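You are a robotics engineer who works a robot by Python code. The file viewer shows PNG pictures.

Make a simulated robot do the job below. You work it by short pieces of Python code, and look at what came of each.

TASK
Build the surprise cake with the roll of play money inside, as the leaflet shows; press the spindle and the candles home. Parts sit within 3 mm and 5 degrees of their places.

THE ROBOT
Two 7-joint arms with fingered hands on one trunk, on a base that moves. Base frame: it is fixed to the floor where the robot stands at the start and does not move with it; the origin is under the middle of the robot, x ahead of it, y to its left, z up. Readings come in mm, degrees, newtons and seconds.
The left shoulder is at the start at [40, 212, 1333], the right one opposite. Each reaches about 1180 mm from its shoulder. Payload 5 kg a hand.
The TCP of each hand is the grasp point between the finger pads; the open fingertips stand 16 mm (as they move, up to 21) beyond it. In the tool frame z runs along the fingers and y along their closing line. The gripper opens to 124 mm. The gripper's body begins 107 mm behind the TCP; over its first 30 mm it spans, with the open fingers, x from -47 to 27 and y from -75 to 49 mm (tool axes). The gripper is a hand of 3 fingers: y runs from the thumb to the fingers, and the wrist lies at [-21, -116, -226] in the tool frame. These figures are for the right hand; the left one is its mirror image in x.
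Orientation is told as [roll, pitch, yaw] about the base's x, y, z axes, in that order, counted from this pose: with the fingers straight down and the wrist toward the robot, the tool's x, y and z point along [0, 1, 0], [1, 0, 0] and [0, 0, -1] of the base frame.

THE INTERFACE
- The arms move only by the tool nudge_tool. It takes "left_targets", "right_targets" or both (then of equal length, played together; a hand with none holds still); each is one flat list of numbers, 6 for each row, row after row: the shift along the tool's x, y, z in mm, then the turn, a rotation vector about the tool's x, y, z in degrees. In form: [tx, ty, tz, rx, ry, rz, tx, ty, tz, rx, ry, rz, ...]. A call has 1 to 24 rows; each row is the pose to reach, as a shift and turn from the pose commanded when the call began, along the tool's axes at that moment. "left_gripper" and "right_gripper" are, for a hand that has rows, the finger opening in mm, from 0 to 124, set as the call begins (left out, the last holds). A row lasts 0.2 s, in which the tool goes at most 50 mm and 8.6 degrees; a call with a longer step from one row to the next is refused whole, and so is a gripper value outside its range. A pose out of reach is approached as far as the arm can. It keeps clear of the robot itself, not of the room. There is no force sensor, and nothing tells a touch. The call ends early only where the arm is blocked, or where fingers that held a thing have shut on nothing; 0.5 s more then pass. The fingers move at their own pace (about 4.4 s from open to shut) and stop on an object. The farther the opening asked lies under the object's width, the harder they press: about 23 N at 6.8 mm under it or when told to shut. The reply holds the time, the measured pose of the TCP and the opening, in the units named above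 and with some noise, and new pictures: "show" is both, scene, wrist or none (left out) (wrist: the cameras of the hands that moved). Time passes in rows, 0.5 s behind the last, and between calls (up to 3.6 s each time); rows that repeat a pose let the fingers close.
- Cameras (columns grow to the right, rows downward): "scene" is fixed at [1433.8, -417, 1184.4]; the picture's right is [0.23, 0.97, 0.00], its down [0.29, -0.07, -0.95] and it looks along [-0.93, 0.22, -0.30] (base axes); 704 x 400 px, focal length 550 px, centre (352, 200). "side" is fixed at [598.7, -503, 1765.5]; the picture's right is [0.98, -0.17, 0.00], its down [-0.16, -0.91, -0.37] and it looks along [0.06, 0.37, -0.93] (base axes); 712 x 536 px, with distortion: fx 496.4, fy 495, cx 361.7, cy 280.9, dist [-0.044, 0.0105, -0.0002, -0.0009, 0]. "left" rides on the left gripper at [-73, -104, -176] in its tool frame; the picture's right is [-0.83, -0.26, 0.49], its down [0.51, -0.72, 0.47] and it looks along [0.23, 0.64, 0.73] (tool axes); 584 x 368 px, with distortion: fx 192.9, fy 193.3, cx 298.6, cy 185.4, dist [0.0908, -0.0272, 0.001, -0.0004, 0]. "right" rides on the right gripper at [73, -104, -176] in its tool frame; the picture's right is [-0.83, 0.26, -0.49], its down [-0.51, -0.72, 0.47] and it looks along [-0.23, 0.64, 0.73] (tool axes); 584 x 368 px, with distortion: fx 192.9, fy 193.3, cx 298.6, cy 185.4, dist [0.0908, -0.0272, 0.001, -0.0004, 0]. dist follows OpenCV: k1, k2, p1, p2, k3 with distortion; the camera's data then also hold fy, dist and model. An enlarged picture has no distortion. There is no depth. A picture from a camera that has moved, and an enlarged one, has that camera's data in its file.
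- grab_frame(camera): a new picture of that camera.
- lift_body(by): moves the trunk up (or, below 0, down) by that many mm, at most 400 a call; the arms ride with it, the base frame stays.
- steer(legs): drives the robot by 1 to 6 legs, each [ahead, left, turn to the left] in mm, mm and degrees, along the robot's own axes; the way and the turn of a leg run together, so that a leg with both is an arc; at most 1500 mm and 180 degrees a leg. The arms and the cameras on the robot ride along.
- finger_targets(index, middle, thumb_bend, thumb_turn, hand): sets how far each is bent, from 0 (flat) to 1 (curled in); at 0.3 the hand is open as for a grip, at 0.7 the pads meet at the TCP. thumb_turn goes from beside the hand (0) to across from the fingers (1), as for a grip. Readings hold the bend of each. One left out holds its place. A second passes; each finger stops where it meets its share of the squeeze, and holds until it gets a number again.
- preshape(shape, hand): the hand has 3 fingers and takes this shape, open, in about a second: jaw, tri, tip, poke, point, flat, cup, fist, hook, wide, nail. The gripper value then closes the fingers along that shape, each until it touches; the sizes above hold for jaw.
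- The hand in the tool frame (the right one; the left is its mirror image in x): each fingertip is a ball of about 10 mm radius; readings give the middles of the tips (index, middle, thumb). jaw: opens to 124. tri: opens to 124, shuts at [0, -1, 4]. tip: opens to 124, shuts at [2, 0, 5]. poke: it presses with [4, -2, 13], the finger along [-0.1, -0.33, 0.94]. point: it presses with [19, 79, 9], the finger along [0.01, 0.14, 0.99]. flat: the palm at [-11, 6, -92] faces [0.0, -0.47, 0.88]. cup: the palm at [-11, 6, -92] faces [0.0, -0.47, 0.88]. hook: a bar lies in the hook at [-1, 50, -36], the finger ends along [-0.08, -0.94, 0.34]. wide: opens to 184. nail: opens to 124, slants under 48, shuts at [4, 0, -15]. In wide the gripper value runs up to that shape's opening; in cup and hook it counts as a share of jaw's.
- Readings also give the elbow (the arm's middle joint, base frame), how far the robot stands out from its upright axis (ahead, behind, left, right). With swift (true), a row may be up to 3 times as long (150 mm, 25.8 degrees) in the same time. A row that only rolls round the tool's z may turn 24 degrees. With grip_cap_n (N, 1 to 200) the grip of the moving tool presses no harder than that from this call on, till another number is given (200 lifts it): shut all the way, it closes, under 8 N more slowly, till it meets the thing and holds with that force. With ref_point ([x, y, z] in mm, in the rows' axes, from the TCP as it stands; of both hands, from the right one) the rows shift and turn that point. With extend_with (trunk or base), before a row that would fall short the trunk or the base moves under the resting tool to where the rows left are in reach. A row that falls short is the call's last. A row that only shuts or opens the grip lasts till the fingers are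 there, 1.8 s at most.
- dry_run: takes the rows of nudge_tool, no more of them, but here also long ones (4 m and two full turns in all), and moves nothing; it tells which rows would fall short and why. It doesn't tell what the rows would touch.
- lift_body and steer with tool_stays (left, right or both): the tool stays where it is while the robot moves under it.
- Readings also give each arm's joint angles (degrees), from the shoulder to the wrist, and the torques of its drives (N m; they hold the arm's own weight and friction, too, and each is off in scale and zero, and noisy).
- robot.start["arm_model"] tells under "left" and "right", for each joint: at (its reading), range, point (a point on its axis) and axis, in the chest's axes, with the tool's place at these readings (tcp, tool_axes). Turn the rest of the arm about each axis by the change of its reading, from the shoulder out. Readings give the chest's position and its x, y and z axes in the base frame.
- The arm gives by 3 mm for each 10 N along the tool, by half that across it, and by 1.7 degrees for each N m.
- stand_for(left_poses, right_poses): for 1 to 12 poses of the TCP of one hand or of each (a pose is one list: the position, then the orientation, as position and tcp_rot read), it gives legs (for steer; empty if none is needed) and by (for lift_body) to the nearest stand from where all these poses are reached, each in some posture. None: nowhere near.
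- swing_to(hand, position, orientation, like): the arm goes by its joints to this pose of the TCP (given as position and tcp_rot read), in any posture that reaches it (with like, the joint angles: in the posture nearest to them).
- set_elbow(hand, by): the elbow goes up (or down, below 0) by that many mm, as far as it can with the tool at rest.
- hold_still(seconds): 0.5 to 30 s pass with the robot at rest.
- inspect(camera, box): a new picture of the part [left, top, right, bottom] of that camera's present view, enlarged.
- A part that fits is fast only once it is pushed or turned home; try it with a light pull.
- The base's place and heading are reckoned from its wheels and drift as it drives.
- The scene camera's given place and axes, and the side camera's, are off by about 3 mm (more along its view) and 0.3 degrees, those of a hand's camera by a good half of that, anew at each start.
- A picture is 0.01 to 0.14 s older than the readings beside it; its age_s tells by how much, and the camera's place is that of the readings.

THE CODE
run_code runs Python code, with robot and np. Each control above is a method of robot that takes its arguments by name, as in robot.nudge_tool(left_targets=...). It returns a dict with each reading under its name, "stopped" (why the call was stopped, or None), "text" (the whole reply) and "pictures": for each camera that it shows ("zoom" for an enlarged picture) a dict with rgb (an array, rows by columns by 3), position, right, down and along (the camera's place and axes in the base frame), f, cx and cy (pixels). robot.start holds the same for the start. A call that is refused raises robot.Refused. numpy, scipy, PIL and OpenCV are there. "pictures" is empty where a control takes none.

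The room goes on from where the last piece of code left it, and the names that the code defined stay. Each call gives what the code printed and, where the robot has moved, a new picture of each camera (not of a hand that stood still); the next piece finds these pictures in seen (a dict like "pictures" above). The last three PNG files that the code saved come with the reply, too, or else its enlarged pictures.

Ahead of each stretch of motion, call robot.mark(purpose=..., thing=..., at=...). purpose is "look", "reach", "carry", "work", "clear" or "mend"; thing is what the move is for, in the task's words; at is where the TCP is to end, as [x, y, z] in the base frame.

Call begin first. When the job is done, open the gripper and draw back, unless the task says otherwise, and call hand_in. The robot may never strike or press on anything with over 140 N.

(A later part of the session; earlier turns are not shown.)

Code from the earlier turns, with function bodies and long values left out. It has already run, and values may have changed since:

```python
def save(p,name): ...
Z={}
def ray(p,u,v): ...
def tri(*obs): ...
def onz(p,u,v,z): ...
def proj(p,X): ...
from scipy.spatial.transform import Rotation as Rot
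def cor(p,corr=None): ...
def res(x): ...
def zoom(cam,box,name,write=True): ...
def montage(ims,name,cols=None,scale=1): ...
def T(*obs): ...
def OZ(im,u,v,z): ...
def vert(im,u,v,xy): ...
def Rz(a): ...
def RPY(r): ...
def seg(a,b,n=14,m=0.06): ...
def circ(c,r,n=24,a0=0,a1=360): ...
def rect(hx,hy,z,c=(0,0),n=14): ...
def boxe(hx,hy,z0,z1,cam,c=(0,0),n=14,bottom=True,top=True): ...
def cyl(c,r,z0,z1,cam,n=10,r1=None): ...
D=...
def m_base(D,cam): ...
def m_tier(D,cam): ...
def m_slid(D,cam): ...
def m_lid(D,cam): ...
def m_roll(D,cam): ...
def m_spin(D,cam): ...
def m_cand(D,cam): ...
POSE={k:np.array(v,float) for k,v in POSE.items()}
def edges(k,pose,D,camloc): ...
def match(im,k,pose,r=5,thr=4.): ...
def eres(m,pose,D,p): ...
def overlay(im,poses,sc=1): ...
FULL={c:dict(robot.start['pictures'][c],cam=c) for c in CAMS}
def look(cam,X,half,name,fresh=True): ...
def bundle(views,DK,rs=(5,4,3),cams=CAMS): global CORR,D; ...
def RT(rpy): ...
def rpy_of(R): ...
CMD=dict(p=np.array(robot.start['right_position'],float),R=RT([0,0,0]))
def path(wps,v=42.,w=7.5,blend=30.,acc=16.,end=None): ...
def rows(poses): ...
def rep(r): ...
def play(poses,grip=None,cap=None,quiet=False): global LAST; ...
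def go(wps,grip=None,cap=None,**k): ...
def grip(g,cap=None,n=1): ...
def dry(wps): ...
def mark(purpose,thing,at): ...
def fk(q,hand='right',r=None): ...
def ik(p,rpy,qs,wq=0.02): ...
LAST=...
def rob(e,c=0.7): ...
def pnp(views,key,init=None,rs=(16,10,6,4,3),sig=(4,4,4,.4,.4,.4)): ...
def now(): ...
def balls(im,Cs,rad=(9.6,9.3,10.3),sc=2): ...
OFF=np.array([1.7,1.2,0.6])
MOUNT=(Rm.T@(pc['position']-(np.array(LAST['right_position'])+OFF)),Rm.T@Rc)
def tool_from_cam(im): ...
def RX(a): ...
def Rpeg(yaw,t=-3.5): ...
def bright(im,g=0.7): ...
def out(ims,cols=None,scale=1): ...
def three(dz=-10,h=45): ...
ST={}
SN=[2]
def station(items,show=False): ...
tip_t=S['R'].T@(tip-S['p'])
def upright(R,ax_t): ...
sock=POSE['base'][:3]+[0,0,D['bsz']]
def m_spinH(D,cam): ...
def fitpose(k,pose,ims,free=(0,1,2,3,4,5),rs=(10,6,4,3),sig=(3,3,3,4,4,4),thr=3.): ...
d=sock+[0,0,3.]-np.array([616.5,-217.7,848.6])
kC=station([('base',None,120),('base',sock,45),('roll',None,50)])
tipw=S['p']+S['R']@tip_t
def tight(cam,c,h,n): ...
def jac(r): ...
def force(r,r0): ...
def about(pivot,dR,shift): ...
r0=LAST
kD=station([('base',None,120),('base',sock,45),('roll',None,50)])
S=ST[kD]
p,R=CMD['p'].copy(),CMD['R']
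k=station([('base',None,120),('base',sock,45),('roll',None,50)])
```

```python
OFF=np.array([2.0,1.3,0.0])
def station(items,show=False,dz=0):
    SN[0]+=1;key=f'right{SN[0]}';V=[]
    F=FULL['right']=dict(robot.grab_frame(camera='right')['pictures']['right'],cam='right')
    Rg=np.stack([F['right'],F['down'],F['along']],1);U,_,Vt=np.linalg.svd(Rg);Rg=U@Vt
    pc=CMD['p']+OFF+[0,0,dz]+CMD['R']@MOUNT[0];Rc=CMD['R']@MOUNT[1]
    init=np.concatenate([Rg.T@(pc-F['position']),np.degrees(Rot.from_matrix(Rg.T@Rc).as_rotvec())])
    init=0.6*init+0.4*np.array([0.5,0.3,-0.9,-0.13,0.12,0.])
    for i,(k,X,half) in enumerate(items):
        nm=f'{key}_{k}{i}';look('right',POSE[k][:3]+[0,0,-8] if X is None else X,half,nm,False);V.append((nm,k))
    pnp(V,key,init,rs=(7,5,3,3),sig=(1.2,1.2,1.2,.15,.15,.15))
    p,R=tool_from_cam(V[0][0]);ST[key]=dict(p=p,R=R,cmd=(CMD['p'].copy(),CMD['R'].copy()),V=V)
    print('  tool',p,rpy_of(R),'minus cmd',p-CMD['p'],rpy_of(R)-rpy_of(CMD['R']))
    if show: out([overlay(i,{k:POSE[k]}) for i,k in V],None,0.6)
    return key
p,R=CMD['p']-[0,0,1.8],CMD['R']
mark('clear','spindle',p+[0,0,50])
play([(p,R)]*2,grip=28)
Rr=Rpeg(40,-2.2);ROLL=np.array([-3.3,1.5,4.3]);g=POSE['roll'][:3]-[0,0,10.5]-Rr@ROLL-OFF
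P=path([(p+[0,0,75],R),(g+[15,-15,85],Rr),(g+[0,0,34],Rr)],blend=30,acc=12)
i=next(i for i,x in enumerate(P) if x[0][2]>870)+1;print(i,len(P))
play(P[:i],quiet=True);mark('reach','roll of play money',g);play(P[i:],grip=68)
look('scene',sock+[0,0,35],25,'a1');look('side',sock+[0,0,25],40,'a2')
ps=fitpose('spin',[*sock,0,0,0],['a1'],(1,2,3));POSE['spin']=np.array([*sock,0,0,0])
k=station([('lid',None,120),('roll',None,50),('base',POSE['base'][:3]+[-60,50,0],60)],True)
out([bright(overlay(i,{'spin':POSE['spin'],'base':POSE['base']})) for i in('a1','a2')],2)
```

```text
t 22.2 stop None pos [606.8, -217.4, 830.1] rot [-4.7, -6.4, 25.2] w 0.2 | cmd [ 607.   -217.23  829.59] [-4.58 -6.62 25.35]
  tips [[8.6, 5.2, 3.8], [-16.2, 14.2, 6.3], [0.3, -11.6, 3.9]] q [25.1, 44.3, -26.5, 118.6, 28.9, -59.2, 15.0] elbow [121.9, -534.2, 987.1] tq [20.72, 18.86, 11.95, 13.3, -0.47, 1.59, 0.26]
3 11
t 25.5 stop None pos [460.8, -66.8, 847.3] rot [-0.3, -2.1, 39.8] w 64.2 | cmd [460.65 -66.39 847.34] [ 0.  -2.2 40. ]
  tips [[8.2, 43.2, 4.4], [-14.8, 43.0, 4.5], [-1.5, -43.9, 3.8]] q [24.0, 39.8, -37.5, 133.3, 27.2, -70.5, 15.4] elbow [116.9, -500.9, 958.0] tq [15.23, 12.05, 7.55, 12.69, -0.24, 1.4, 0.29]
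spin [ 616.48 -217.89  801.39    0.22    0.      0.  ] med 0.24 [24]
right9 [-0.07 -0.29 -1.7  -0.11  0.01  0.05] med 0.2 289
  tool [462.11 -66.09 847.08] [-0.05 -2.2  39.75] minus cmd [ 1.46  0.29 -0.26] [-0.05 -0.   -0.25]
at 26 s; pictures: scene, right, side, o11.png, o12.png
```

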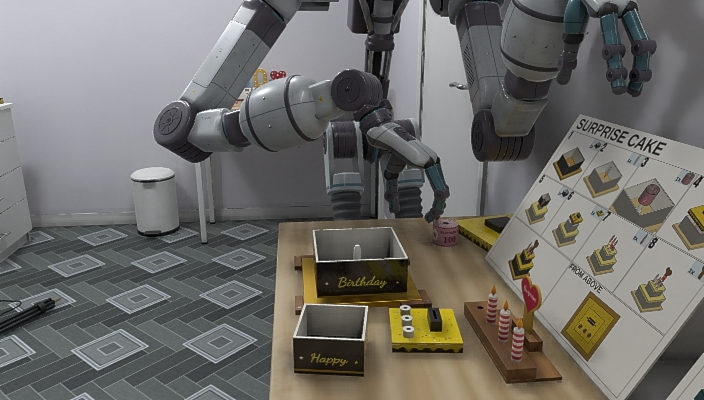

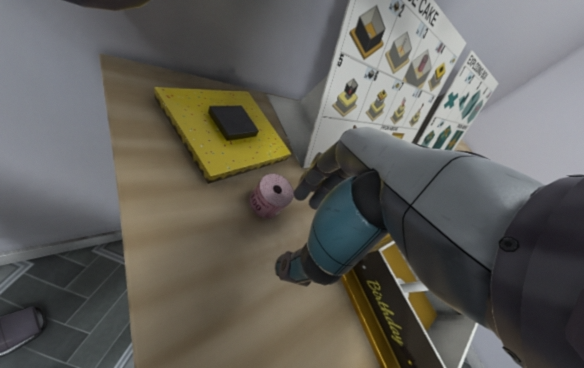

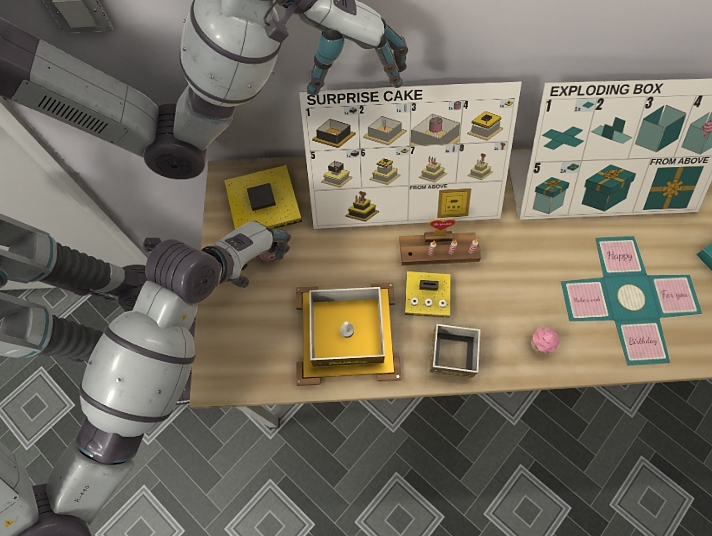

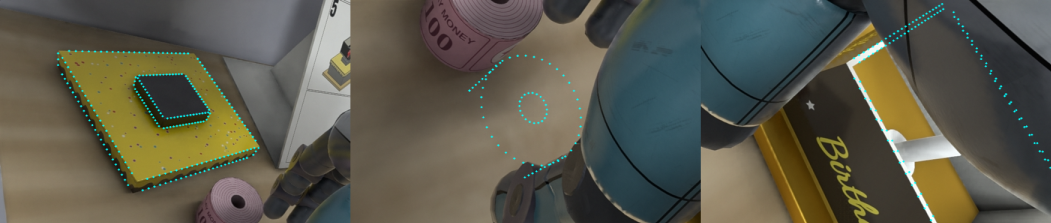

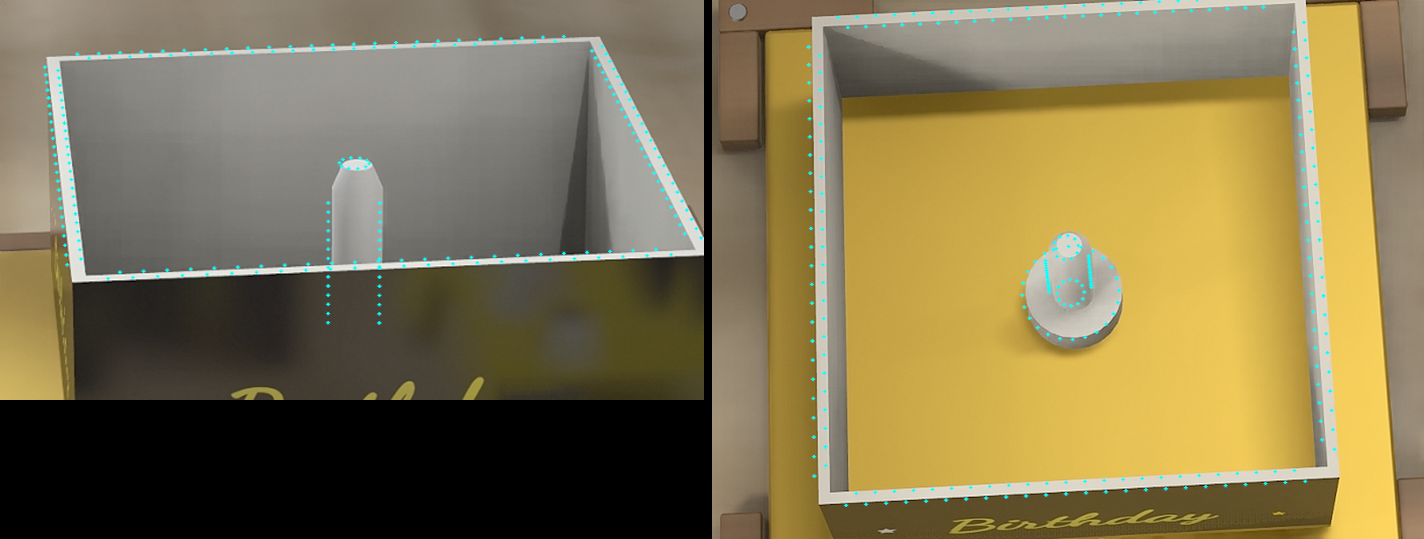

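```python
for x in P: print(x[0],rpy_of(x[1]))
print(LAST['text'])
for c in('scene','side'): FULL[c]=dict(seen[c],cam=c)
Z['t1']=dict(seen['scene'],cam='scene');Z['t2']=dict(FULL['right'],cam=k)
X,e=T(('t1',446,222),('t2',277,189));print(X,e)
look('scene',X,40,'a1');look('side',X,60,'a2');look('right',X-[0,0,10],50,'a3');Z['a3']['cam']=k
out([bright(i) for i in('a1','a2','a3')],3,0.9)
```

```text
[ 607.   -217.23  841.51] [-4.58 -6.62 25.35]
[ 607.   -217.23  865.36] [-4.58 -6.62 25.35]
[ 601.15 -211.18  898.4 ] [-4.4 -6.4 26. ]
[ 575.71 -184.87  903.1 ] [-3.59 -5.46 28.82]
[ 549.59 -157.86  901.86] [-2.71 -4.54 31.72]
[ 523.48 -130.85  900.62] [-1.79 -3.67 34.64]
[ 497.37 -103.85  899.38] [-0.83 -2.85 37.56]
[477.15 -83.01 890.75] [-0.15 -2.31 39.57]
[467.45 -73.19 870.46] [ 0.  -2.2 40. ]
[462.92 -68.66 855.05] [ 0.  -2.2 40. ]
[460.65 -66.39 847.34] [ 0.  -2.2 40. ]
t: 25.5
left_position: [696.5, 121.2, 1111.0]
left_tcp_rot: [0.0, 0.0, 0.0]
left_width: 123.8
left_shape: jaw
left_bend: [0.3, 0.3, 0.3, 0.97]
left_fingertips: [[-9.0, 71.5, 4.0], [15.7, 71.0, 5.1], [-0.2, -71.0, 1.4]]
left_joint angles: [51.9, -4.1, -6.0, 116.8, -4.7, -115.3, 3.9]
left_joint torques: [47.19, -3.28, -2.97, 15.18, -0.39, 2.16, 0.45]
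left_elbow: [341.9, 173.0, 963.1]
right_position: [460.8, -66.8, 847.3]
right_tcp_rot: [-0.3, -2.1, 39.8]
right_width: 64.2
right_shape: jaw
right_bend: [0.48, 0.48, 0.5, 1.0]
right_fingertips: [[8.2, 43.2, 4.4], [-14.8, 43.0, 4.5], [-1.5, -43.9, 3.8]]
right_joint angles: [24.0, 39.8, -37.5, 133.3, 27.2, -70.5, 15.4]
right_joint torques: [15.23, 12.05, 7.55, 12.69, -0.24, 1.4, 0.29]
right_elbow: [116.9, -500.9, 958.0]
right joints allow a turn about the tool's z of: [100.0, -260.0]
trunk travel left (down, up): [-517.0, 46.0]
robot x, y, heading: [0.5, 1.2, 0.0]
stands out: [791.0, 260.0, 282.0, 594.0]
chest position: [21.6, -0.0, 1338.9]
chest axes: [[0.9574, 0.0, -0.2887], [0.0, 1.0, 0.0], [0.2887, 0.0, 0.9574]]
[479.41  -6.9  820.67] [2.7, 2.7]
at 26 s; pictures: o13.png
```

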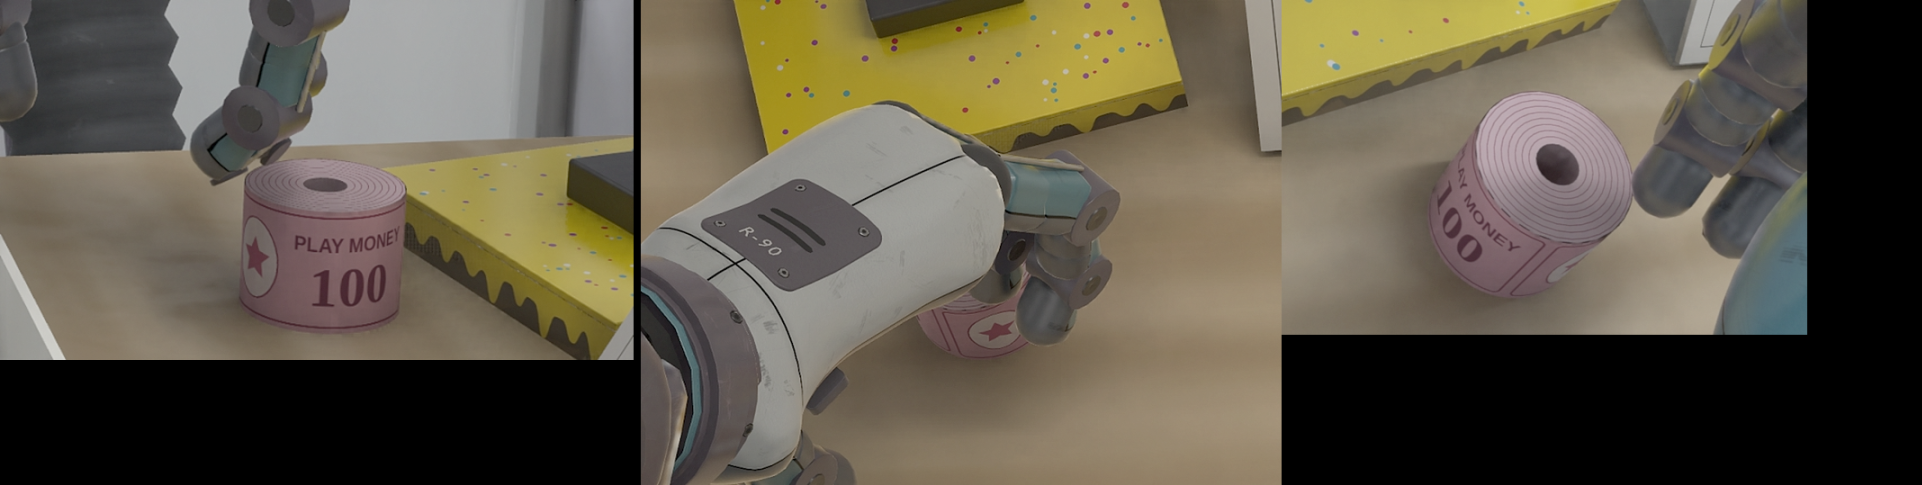

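```python
X=OZ('a3',(1557-1281)/0.9,164/0.9,819.6)
POSE['roll']=fitpose('roll',[*X,0,0,0],['a1','a3'],(0,1,2))
look('scene',POSE['base'][:3]-[0,0,15],57,'b1');look('side',POSE['base'][:3]-[0,0,15],95,'b2')
POSE['base']=fitpose('base',POSE['base'],['b1','b2'],(0,1,2,5),rs=(5,4,3));sock=POSE['base'][:3]+[0,0,D['bsz']]
g=np.array([*POSE['roll'][:2],819.6-10.5])-Rr@ROLL-[1.6,0.7,0]
mark('reach','roll of play money',g)
go([(g+[0,0,38],Rr),(g,Rr)],grip=70,v=22,acc=10,end=6,blend=14)
look('scene',POSE['roll'][:3],45,'a1');look('right',POSE['roll'][:3]-[0,0,10],50,'a3')
k=station([('lid',None,120),('base',POSE['base'][:3]+[-60,50,0],60)]);Z['a3']['cam']=k
out([bright(overlay(i,{'roll':POSE['roll']})) for i in('a1','a3')],2)
```

```text
roll [479.05  -9.78 819.75   0.     0.     0.  ] med 0.35 [50, 74]
base [ 617.54 -218.3   849.78    0.      0.     -7.03] med 0.06 [192, 220]
t 27.5 stop None pos [474.1, -9.1, 813.2] rot [-0.2, -2.1, 39.8] w 69.5 | cmd [474.05  -9.02 813.34] [ 0.  -2.2 40. ]
  tips [[7.7, 44.9, 4.7], [-14.6, 44.1, 5.2], [-0.1, -46.0, 3.8]] q [25.8, 32.2, -42.6, 127.4, 20.9, -70.6, 15.4] elbow [132.1, -446.4, 925.4] tq [15.87, 6.95, 8.33, 14.52, -0.32, 1.24, 0.29]
right10 [-0.    1.35 -1.15 -0.1  -0.   -0.01] med 0.23 247
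  tool [475.72  -8.19 812.81] [-0.03 -2.16 39.88] minus cmd [ 1.66  0.83 -0.53] [-0.03  0.04 -0.12]
at 28 s; pictures: scene, right, side, o14.png
```

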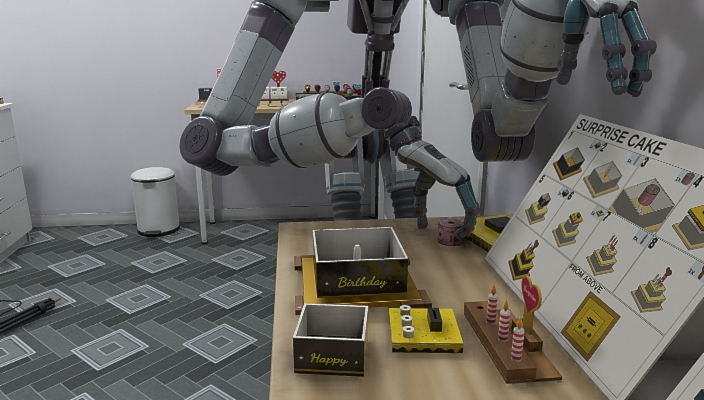

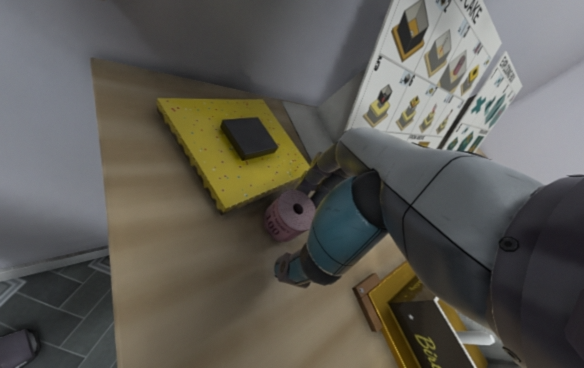

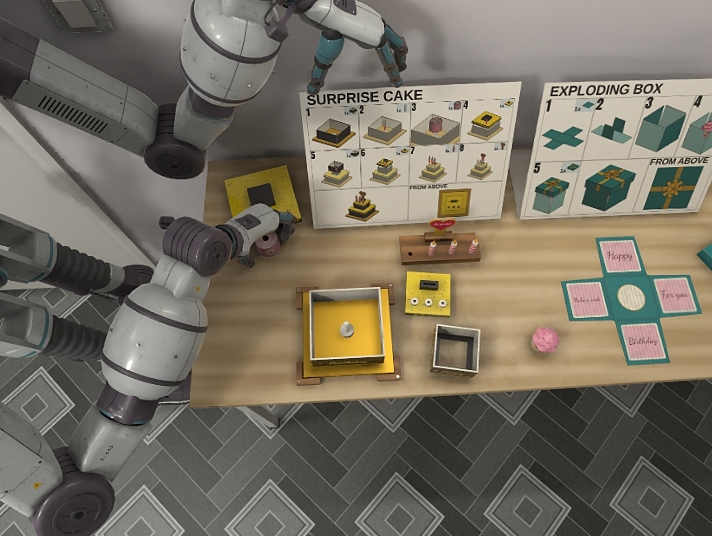

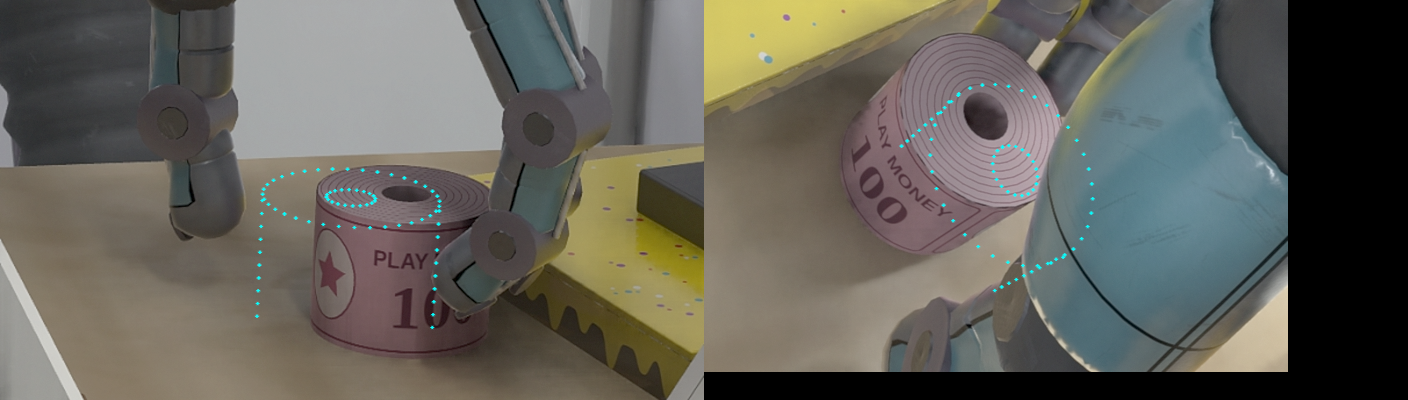

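```python
X=OZ('a3',986-704,115,819.6);print(X)
a=fitpose('roll',[*X,0,0,0],['a1','a3'],(0,1,2))
LAST=robot.hold_still(seconds=0.5);rep(LAST)
look('scene',a[:3],45,'a1');look('side',a[:3],45,'a2')
k=station([('lid',None,120),('base',POSE['base'][:3]+[-60,50,0],60)]);look('right',a[:3]-[0,0,10],50,'a3');Z['a3']['cam']=k
POSE['roll']=fitpose('roll',a,['a1','a3'],(0,1,2))
out([bright(overlay(i,{'roll':POSE['roll']})) for i in('a1','a2','a3')],3,0.8)
```

```text
[479.57   6.45 819.6 ]
roll [479.31   6.41 819.72   0.     0.     0.  ] med 0.34 [69, 71]
t 28.0 stop None pos [474.2, -9.1, 813.2] rot [-0.2, -2.1, 39.8] w 69.5 | cmd [474.05  -9.02 813.34] [ 0.  -2.2 40. ]
  tips [[7.7, 44.9, 4.7], [-14.6, 44.1, 5.2], [-0.1, -46.0, 3.8]] q [25.8, 32.2, -42.6, 127.4, 20.9, -70.6, 15.4] elbow [132.1, -446.4, 925.4] tq [16.65, 5.83, 7.48, 15.41, -0.19, 1.39, 0.22]
right11 [-0.05  1.48 -1.21 -0.09 -0.01 -0.02] med 0.23 245
  tool [475.7   -8.25 812.87] [-0.02 -2.16 39.9 ] minus cmd [ 1.65  0.78 -0.47] [-0.02  0.04 -0.1 ]
roll [479.3    6.4  819.76   0.     0.     0.  ] med 0.32 [69, 72]
at 28 s; pictures: scene, side, o15.png
```

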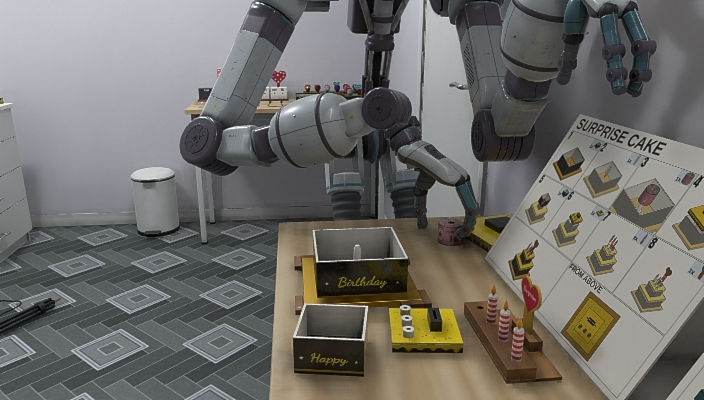

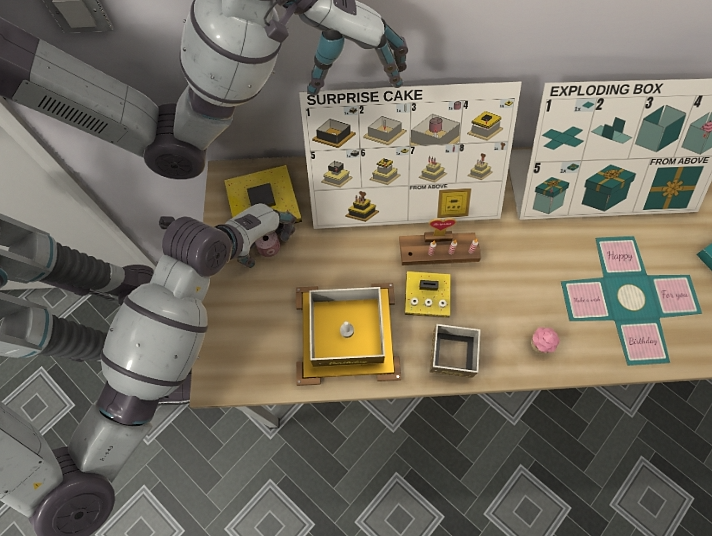

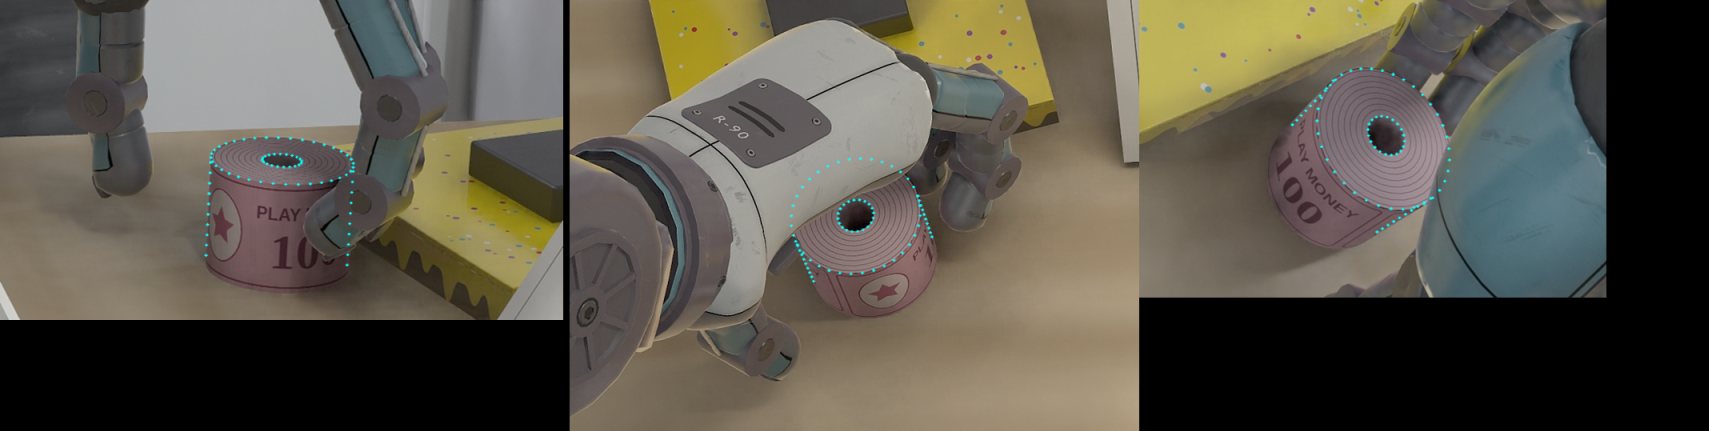

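```python
g=np.array([*POSE['roll'][:2],819.7-9.])-Rr@ROLL-[1.6,0.6,-0.4]
mark('mend','roll of play money',g)
go([(g,Rr)],v=9,acc=6)
grip(0,cap=14)
k=station([('lid',None,120),('base',POSE['base'][:3]+[-60,50,0],60)])
def see(obj,pose,cams,k,half=45,dz=-10,free=(0,1,2,3,4,5),rs=(10,6,4,3),extra={},show=True,sc=0.85):
    ims=[]
    for c in cams:
        n='v_'+c;look(c,np.array(pose[:3])+[0,0,dz],half*(0.65 if c=='scene' else 1),n);ims.append(n)
        if c=='right': Z[n]['cam']=k
    ps=fitpose(obj,pose,ims,free,rs)
    if show: out([bright(overlay(i,{obj:ps,**extra})) for i in ims],min(3,len(ims)),sc)
    return ps
def hold(ps,k):
    S=ST[k];return S['R'].T@(ps[:3]-S['p']),S['R'].T@RPY(ps[3:])
def tool_for(H,pos,Robj):
    R=Robj@H[1].T;return np.array(pos)-R@H[0],R
def held(H,k):
    S=ST[k];return np.concatenate([S['p']+S['R']@H[0],Rot.from_matrix(S['R']@H[1]).as_euler('xyz',degrees=True)])
ps=see('roll',POSE['roll'],['scene','side','right'],k,free=(0,1,2,3,4),show=False)
assert 35<LAST['right_width']<52 and np.abs(ps[3:5]).max()<3
H=hold(ps,k);print(H[0])
OFF=np.array([1.9,1.2,-0.3])
t,R=tool_for(H,[*sock[:2],846+40+9],Rz(-2));t-=OFF
mark('carry','roll of play money',t-[0,0,53])
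go([(CMD['p']+[4,-4,104],CMD['R']),(t+[0,0,22],R),(t,R)],blend=40,acc=10,end=6)
k=station([('base',None,120),('lid',None,100),('slid',None,60)])
ps=see('roll',held(H,k),['scene','side','right'],k,free=(0,1,2,3,4),dz=-25,half=55)
```

```text
t 29.1 stop None pos [474.9, 7.7, 816.2] rot [-0.2, -2.1, 39.8] w 69.5 | cmd [474.3    7.26 815.34] [ 0.  -2.2 40. ]
  tips [[7.7, 44.9, 4.7], [-14.6, 44.1, 5.2], [-0.1, -46.0, 3.8]] q [26.5, 30.1, -43.6, 126.9, 19.5, -72.0, 15.8] elbow [137.6, -429.5, 916.0] tq [16.22, 4.66, 7.97, 15.77, -0.15, 1.55, 0.29]
t 31.0 stop None pos [474.8, 7.7, 816.1] rot [-0.2, -2.1, 39.8] w 37.7 | cmd [474.3    7.26 815.34] [ 0.  -2.2 40. ]
  tips [[9.0, 28.3, 5.1], [-16.0, 27.8, 5.7], [0.2, -31.9, 4.1]] q [26.5, 30.1, -43.6, 126.9, 19.6, -72.0, 15.8] elbow [137.6, -429.5, 916.0] tq [16.83, 6.08, 7.61, 15.94, -0.19, 1.22, 0.21]
right12 [ 1.08 -0.4  -1.43  0.02 -0.09 -0.02] med 0.26 237
  tool [476.15   8.24 815.03] [-0.   -2.18 39.94] minus cmd [ 1.85  0.98 -0.31] [-0.    0.02 -0.06]
roll [477.22   5.07 819.74   0.62   0.17   0.  ] med 0.33 [70, 71, 51]
[-3.11 -1.04 -4.75]
t 34.2 stop None pos [614.4, -215.4, 889.7] rot [-0.7, -2.1, 37.9] w 37.4 | cmd [ 614.7  -216.35  890.55] [-0.59 -1.92 37.96]
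  tips [[9.0, 28.3, 5.1], [-16.0, 27.8, 5.7], [0.2, -31.9, 4.1]] q [33.3, 46.0, -24.5, 116.7, 50.8, -66.8, -1.1] elbow [169.0, -544.5, 1010.2] tq [23.43, 19.74, 13.99, 12.41, 0.09, 1.48, 0.12]
right13 [ 0.85 -0.36 -0.82 -0.13  0.06 -0.11] med 0.14 410
  tool [ 617.54 -215.37  890.13] [-0.57 -2.05 38.04] minus cmd [ 2.84  0.98 -0.42] [ 0.01 -0.13  0.07]
roll [ 618.11 -219.27  894.84   -0.45   -0.76   -1.93] med 0.35 [65, 34, 53]
at 34 s; pictures: scene, right, side, o16.png
```

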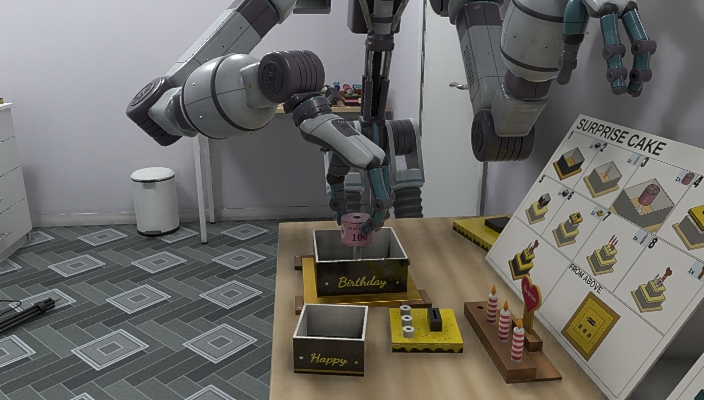

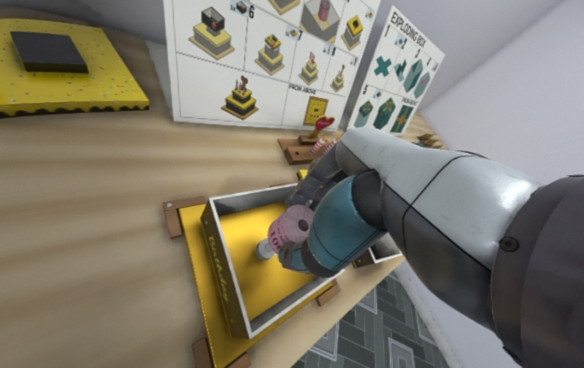

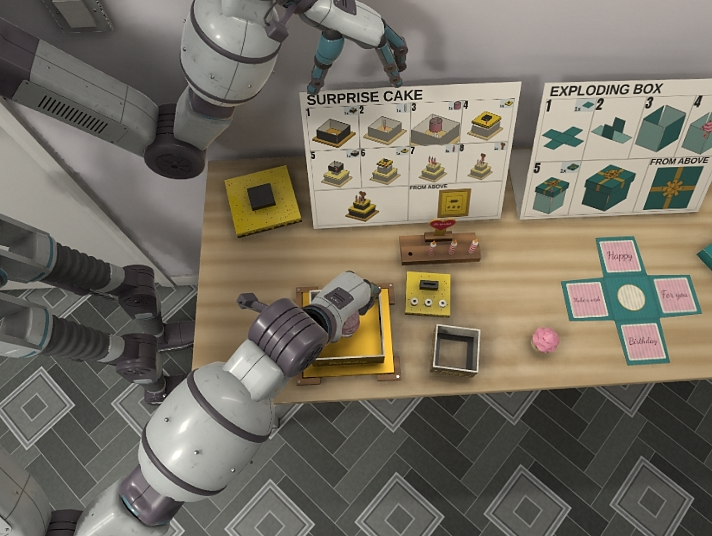

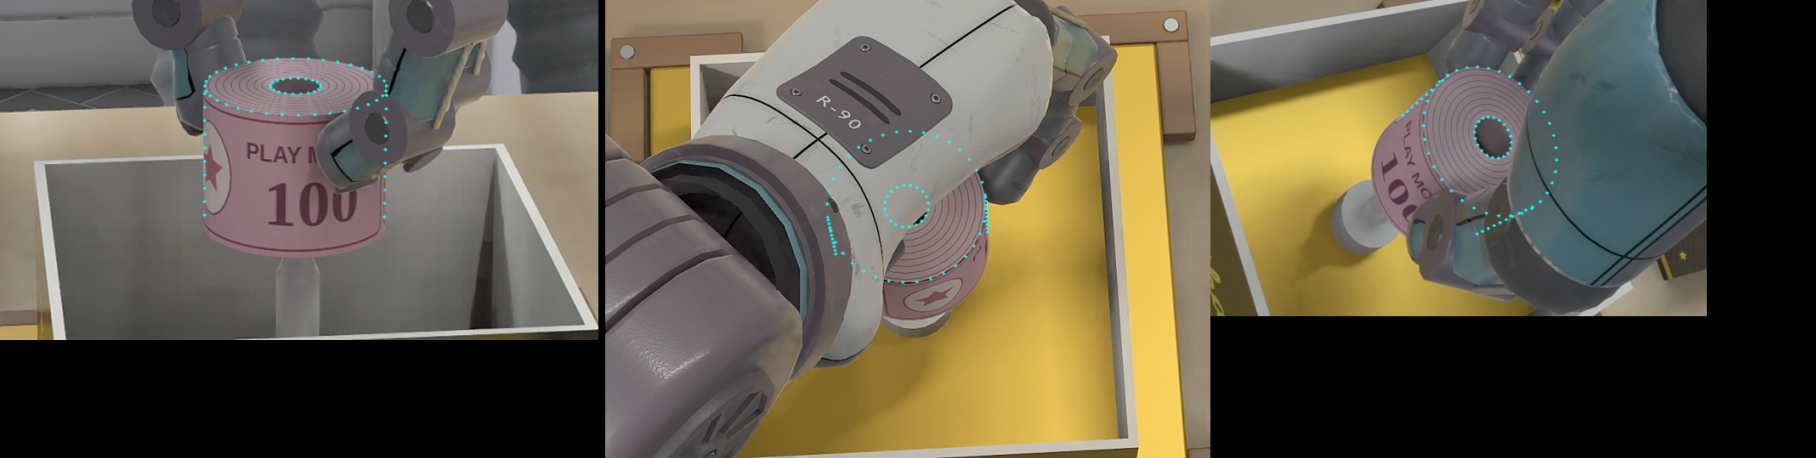

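```python
r0=LAST
p,R=about(ps[:3],RPY([0.3,0.5,0]),[sock[0]-ps[0],sock[1]-ps[1],0])
play([(p-[0,0,z],R) for z in(4,9,14,20,28,36,43,48,51.5,53.3)]);print('F',force(LAST,r0))
k=station([('base',None,120),('lid',None,100)])
ps=see('roll',[*sock[:2],842,0,0,0],['scene','side','right'],k,free=(0,1,2,3,4),dz=-5,half=75,extra={'base':POSE['base']})
```

```text
t 36.7 stop None pos [614.3, -214.4, 837.6] rot [-0.2, -1.7, 38.0] w 37.5 | cmd [ 614.09 -215.36  837.29] [-0.04 -1.71 37.94]
  tips [[9.0, 28.3, 5.1], [-16.0, 27.8, 5.7], [-1.1, -32.6, 3.8]] q [30.8, 44.5, -26.1, 112.9, 49.0, -62.5, -3.4] elbow [155.2, -537.9, 998.9] tq [21.64, 19.0, 12.5, 12.12, 0.06, 1.27, 0.19]
F [-0.13 -0.78  2.64]
right14 [ 0.7  -0.73 -0.71 -0.18  0.06 -0.06] med 0.16 309
  tool [ 616.29 -213.83  837.09] [-0.05 -1.7  37.99] minus cmd [ 2.2   1.53 -0.2 ] [-0.    0.01  0.05]
roll [ 616.79 -217.63  841.82   -0.16   -0.19    0.  ] med 0.29 [59, 26, 55]
at 37 s; pictures: scene, right, side, o17.png
```

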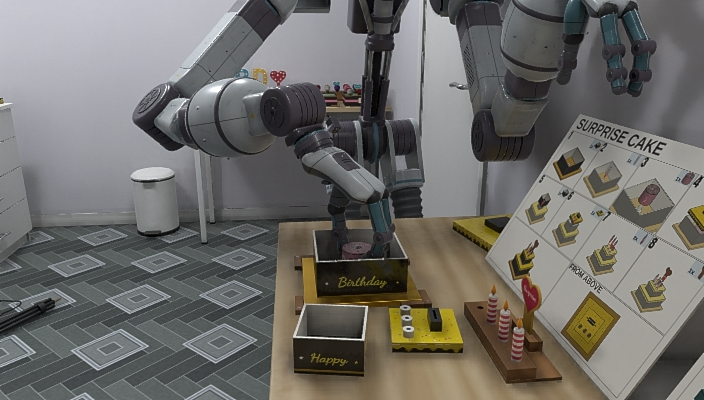

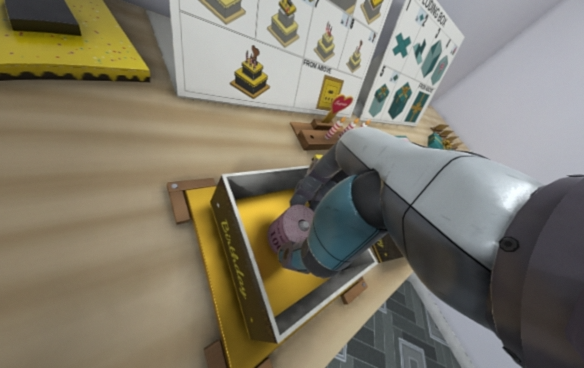

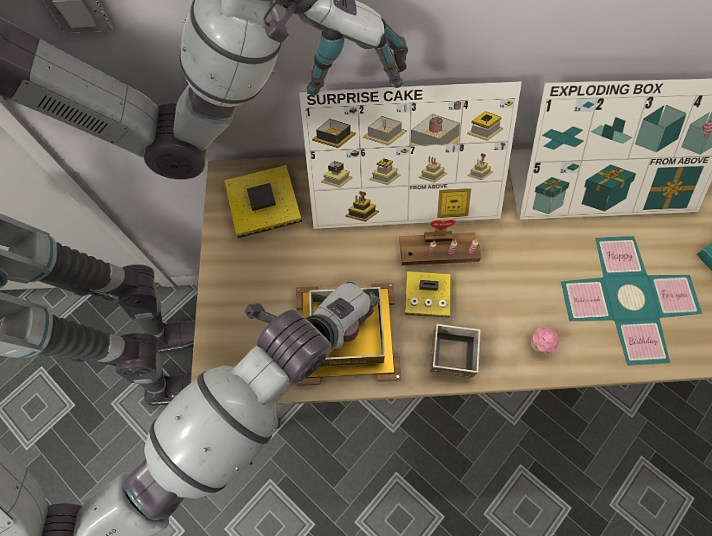

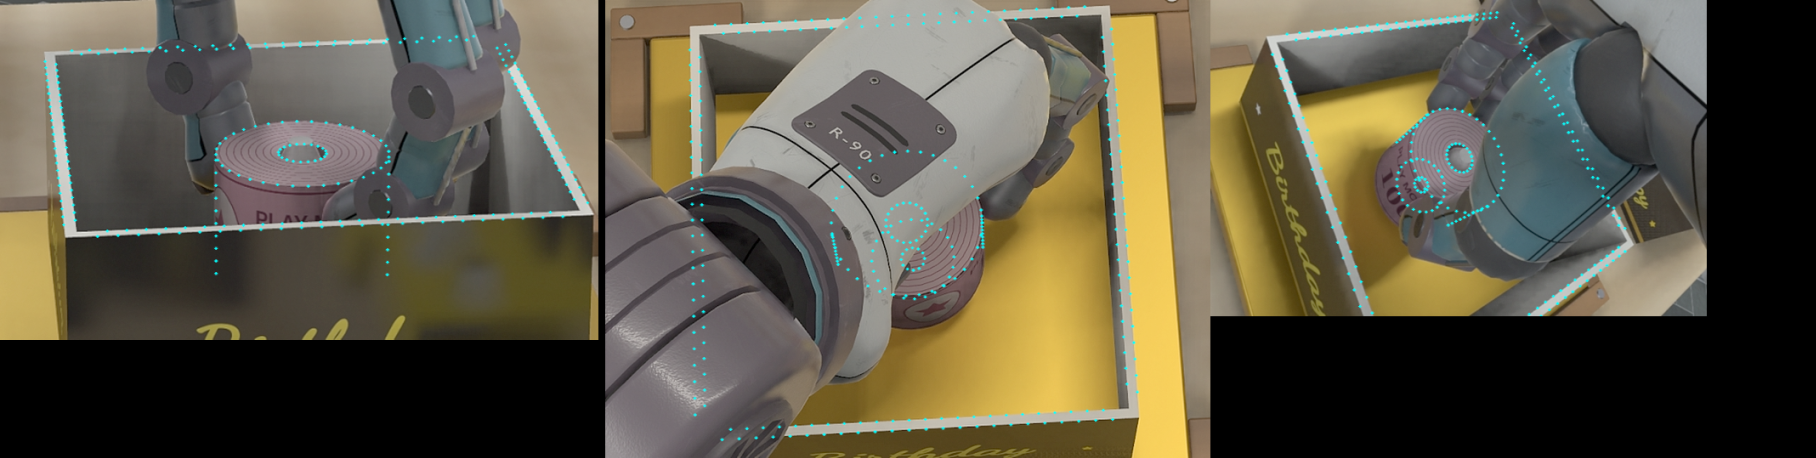

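```python
p,R=CMD['p'].copy(),CMD['R']
mark('clear','roll of play money',p+[0,0,50])
grip(52)
look('side',POSE['lid'][:3],90,'a2');POSE['lid']=fitpose('lid',POSE['lid'],['a2'],(0,1,5),rs=(6,4,3))
Rl=Rpeg(POSE['lid'][5]+90,-1.3);BOSS=np.array([-2.,-1.,4.5]);g=POSE['lid'][:3]+[0,0,10.3]-Rl@BOSS-[1.5,1.,-0.3];print(g)
P=path([(p+[0,0,58],R),([520,-40,885],Rpeg(80,-1.3)),(g+[2,-50,30],Rl),(g+[0,0,24],Rl)],blend=25,acc=14)
print(robot.dry_run(right_targets=rows(P))['text'],len(P))
play(P[:2],quiet=True);print(CMD['p'])
mark('reach','big lid',g);play(P[2:],grip=70)
k=station([('lid',None,110)])
ps=see('lid',POSE['lid'],['scene','side','right'],k,free=(0,1,5),half=100)
see('roll',[*sock[:2],842,0,0,0],['scene','side'],k,free=(0,1,2,3,4),half=80);
```

```text
t 37.9 stop None pos [614.2, -214.6, 837.4] rot [-0.2, -1.7, 38.0] w 50.6 | cmd [ 614.09 -215.36  837.29] [-0.04 -1.71 37.94]
  tips [[7.7, 35.7, 3.9], [-14.6, 35.2, 4.6], [0.3, -37.9, 4.3]] q [30.8, 44.5, -26.1, 112.9, 49.0, -62.5, -3.4] elbow [155.2, -537.9, 998.9] tq [23.2, 18.14, 11.88, 11.98, 0.07, 1.39, 0.08]
lid [478.8  120.41 798.42   0.     0.     6.46] med 0.15 [216]
[475.21 120.08 813.54]
every row is in reach
right fingertips at the last pose, as now bent (base frame): [[463.0, 155.0, 833.0], [486.0, 157.0, 833.0], [480.0, 82.0, 833.0]] 16
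[ 613.78 -214.78  879.2 ]
t 42.4 stop None pos [476.2, 118.8, 838.1] rot [0.1, -1.2, 96.6] w 67.9 | cmd [475.21 120.08 837.54] [ 0.   -1.3  96.46]
  tips [[8.8, 44.3, 4.7], [-14.9, 44.0, 5.7], [0.7, -45.2, 4.6]] q [46.6, 21.8, -53.9, 110.4, 60.3, -76.5, -34.5] elbow [283.2, -360.7, 949.6] tq [26.64, -2.52, 10.34, 13.23, 0.68, 0.75, 0.28]
right15 [ 1.81  0.59 -1.53 -0.14  0.36  0.24] med 0.33 189
  tool [476.43 120.66 837.19] [ 0.21 -1.31 96.31] minus cmd [ 1.22  0.59 -0.35] [ 0.21 -0.01 -0.14]
lid [478.71 120.44 798.42   0.     0.     6.49] med 0.27 [137, 96, 179]
roll [ 616.53 -217.96  841.68   -0.03   -0.04    0.  ] med 0.18 [68, 76]
at 42 s; pictures: scene, right, side, o18.png, o19.png
```

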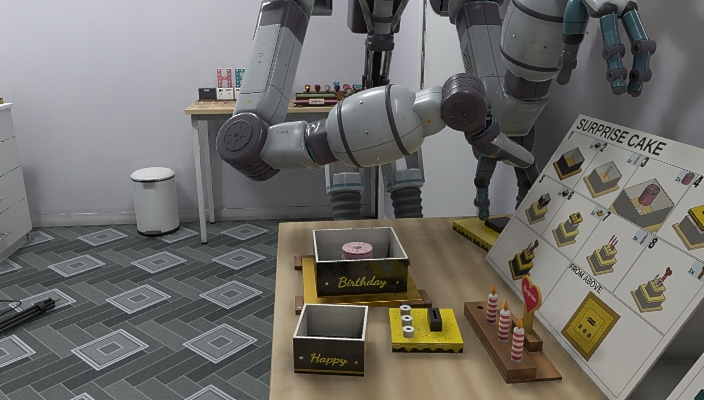

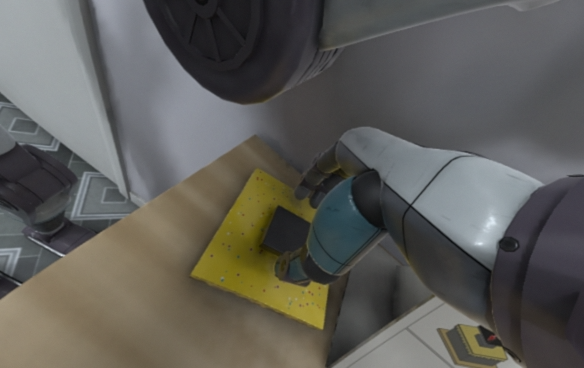

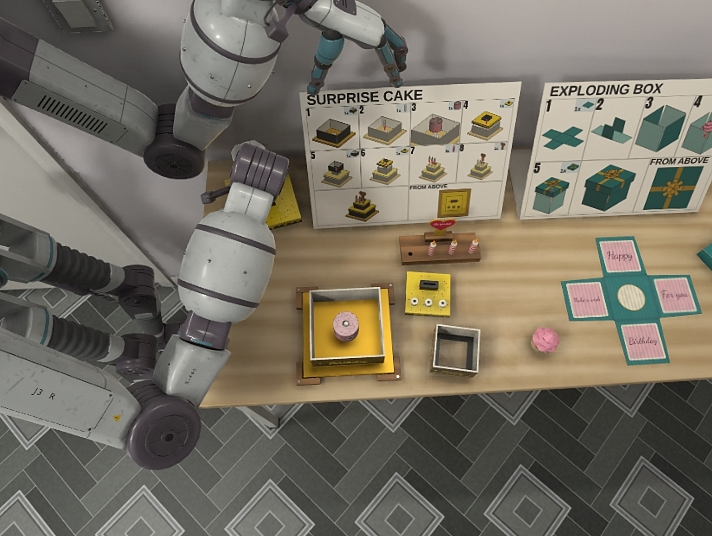

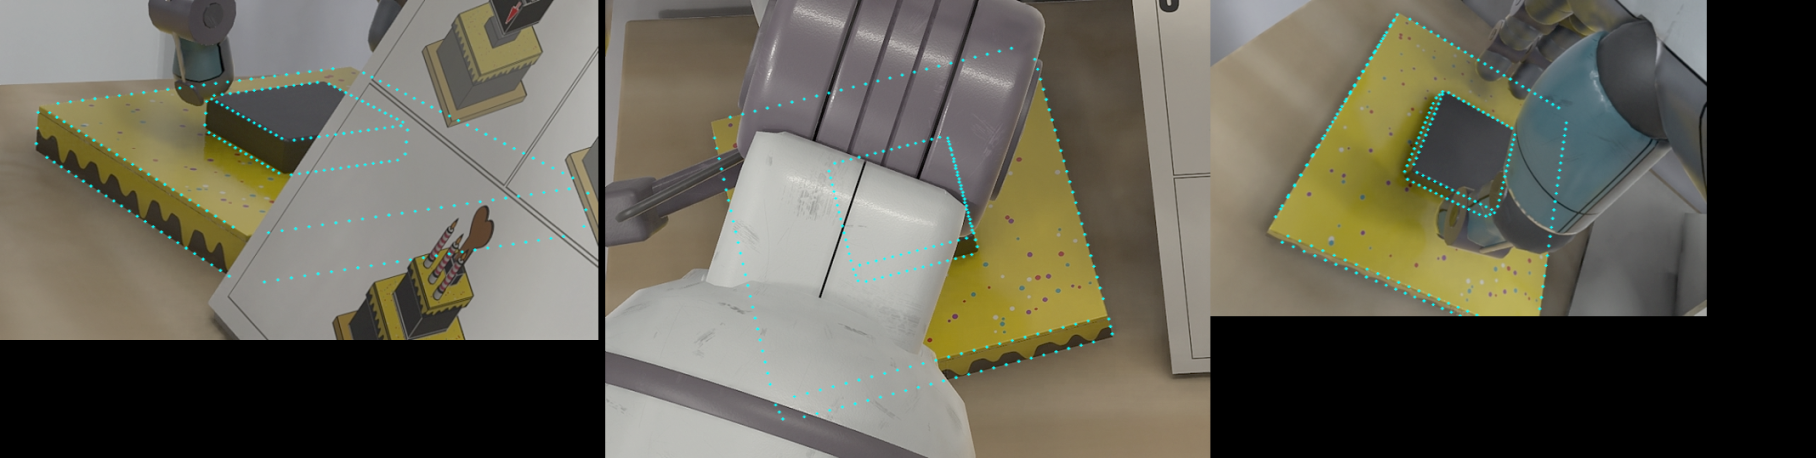

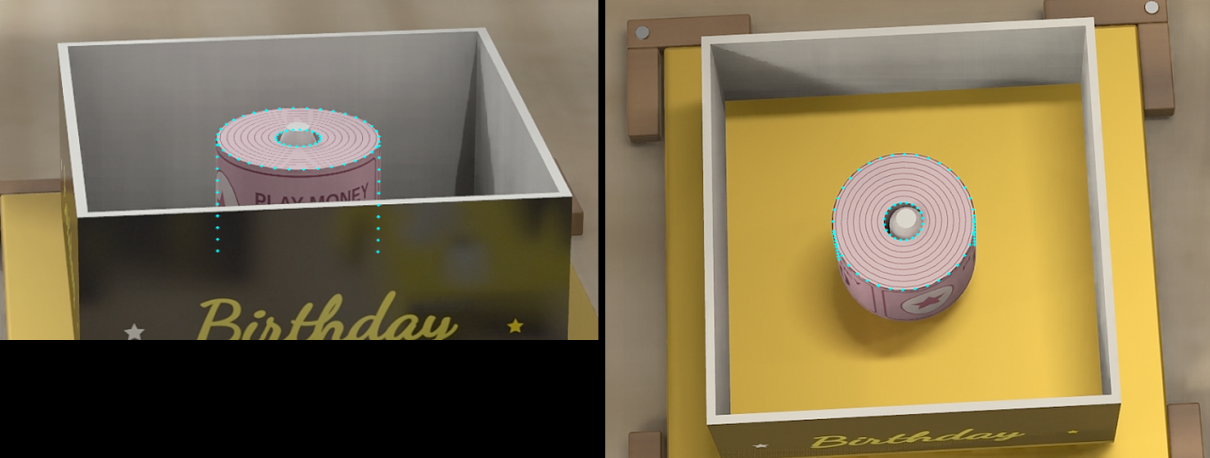

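```python
print('spindle top',T(('v_scene',298/0.85,126/0.85),('v_side',(906-605)/0.85,218/0.85)))
POSE['base']=see('base',POSE['base'],['scene','side'],k,95,-15,(0,1,2,5),(5,4,3),show=False)
r0=LAST
go([(g,Rl)],v=10,acc=6,end=3);print('F',force(LAST,r0))
grip(0,cap=18);print('F',force(LAST,r0))
k=station([('lid',None,110)])
ps=see('lid',POSE['lid'],['scene','side','right'],k,half=100,show=False)
look('scene',POSE['lid'][:3]+[0,-20,15],25,'a1');look('right',POSE['lid'][:3]+[0,0,10],50,'a3');out([bright('a1'),bright('a3')])
```

```text
spindle top (array([ 617.67, -218.3 ,  845.93]), [0.1, 0.1])
base [ 617.53 -218.31  849.78    0.      0.     -7.03] med 0.07 [192, 222]
t 43.8 stop None pos [475.5, 120.1, 815.5] rot [0.0, -0.8, 96.6] w 69.5 | cmd [475.21 120.08 813.54] [ 0.   -1.3  96.46]
  tips [[8.8, 44.3, 4.7], [-14.9, 44.0, 5.7], [0.1, -45.7, 4.3]] q [45.7, 21.7, -54.7, 108.6, 59.4, -75.0, -35.9] elbow [276.7, -362.4, 944.6] tq [24.55, 0.25, 8.78, 11.72, 0.48, 0.67, 0.22]
F [ 0.   -0.87  4.29]
t 46.4 stop None pos [475.6, 120.2, 815.4] rot [0.1, -0.7, 96.6] w 47.3 | cmd [475.21 120.08 813.54] [ 0.   -1.3  96.46]
  tips [[9.6, 33.4, 4.4], [-16.2, 32.4, 4.3], [-0.6, -36.0, 4.0]] q [45.8, 21.7, -54.7, 108.6, 59.3, -75.1, -35.8] elbow [280.9, -359.7, 946.1] tq [24.81, -0.26, 8.7, 11.59, 0.45, 0.5, 0.11]
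F [ 0.11 -0.35  4.3 ]
right16 [ 1.2   2.08 -1.9   0.03  0.4   0.15] med 0.23 180
  tool [476.58 121.4  814.69] [ 0.09 -0.99 96.58] minus cmd [1.36 1.32 1.15] [0.09 0.31 0.12]
lid [478.69 120.4  798.48   0.06  -0.09   6.42] med 0.33 [128, 100, 170]
at 46 s; pictures: scene, right, side, o20.png
```

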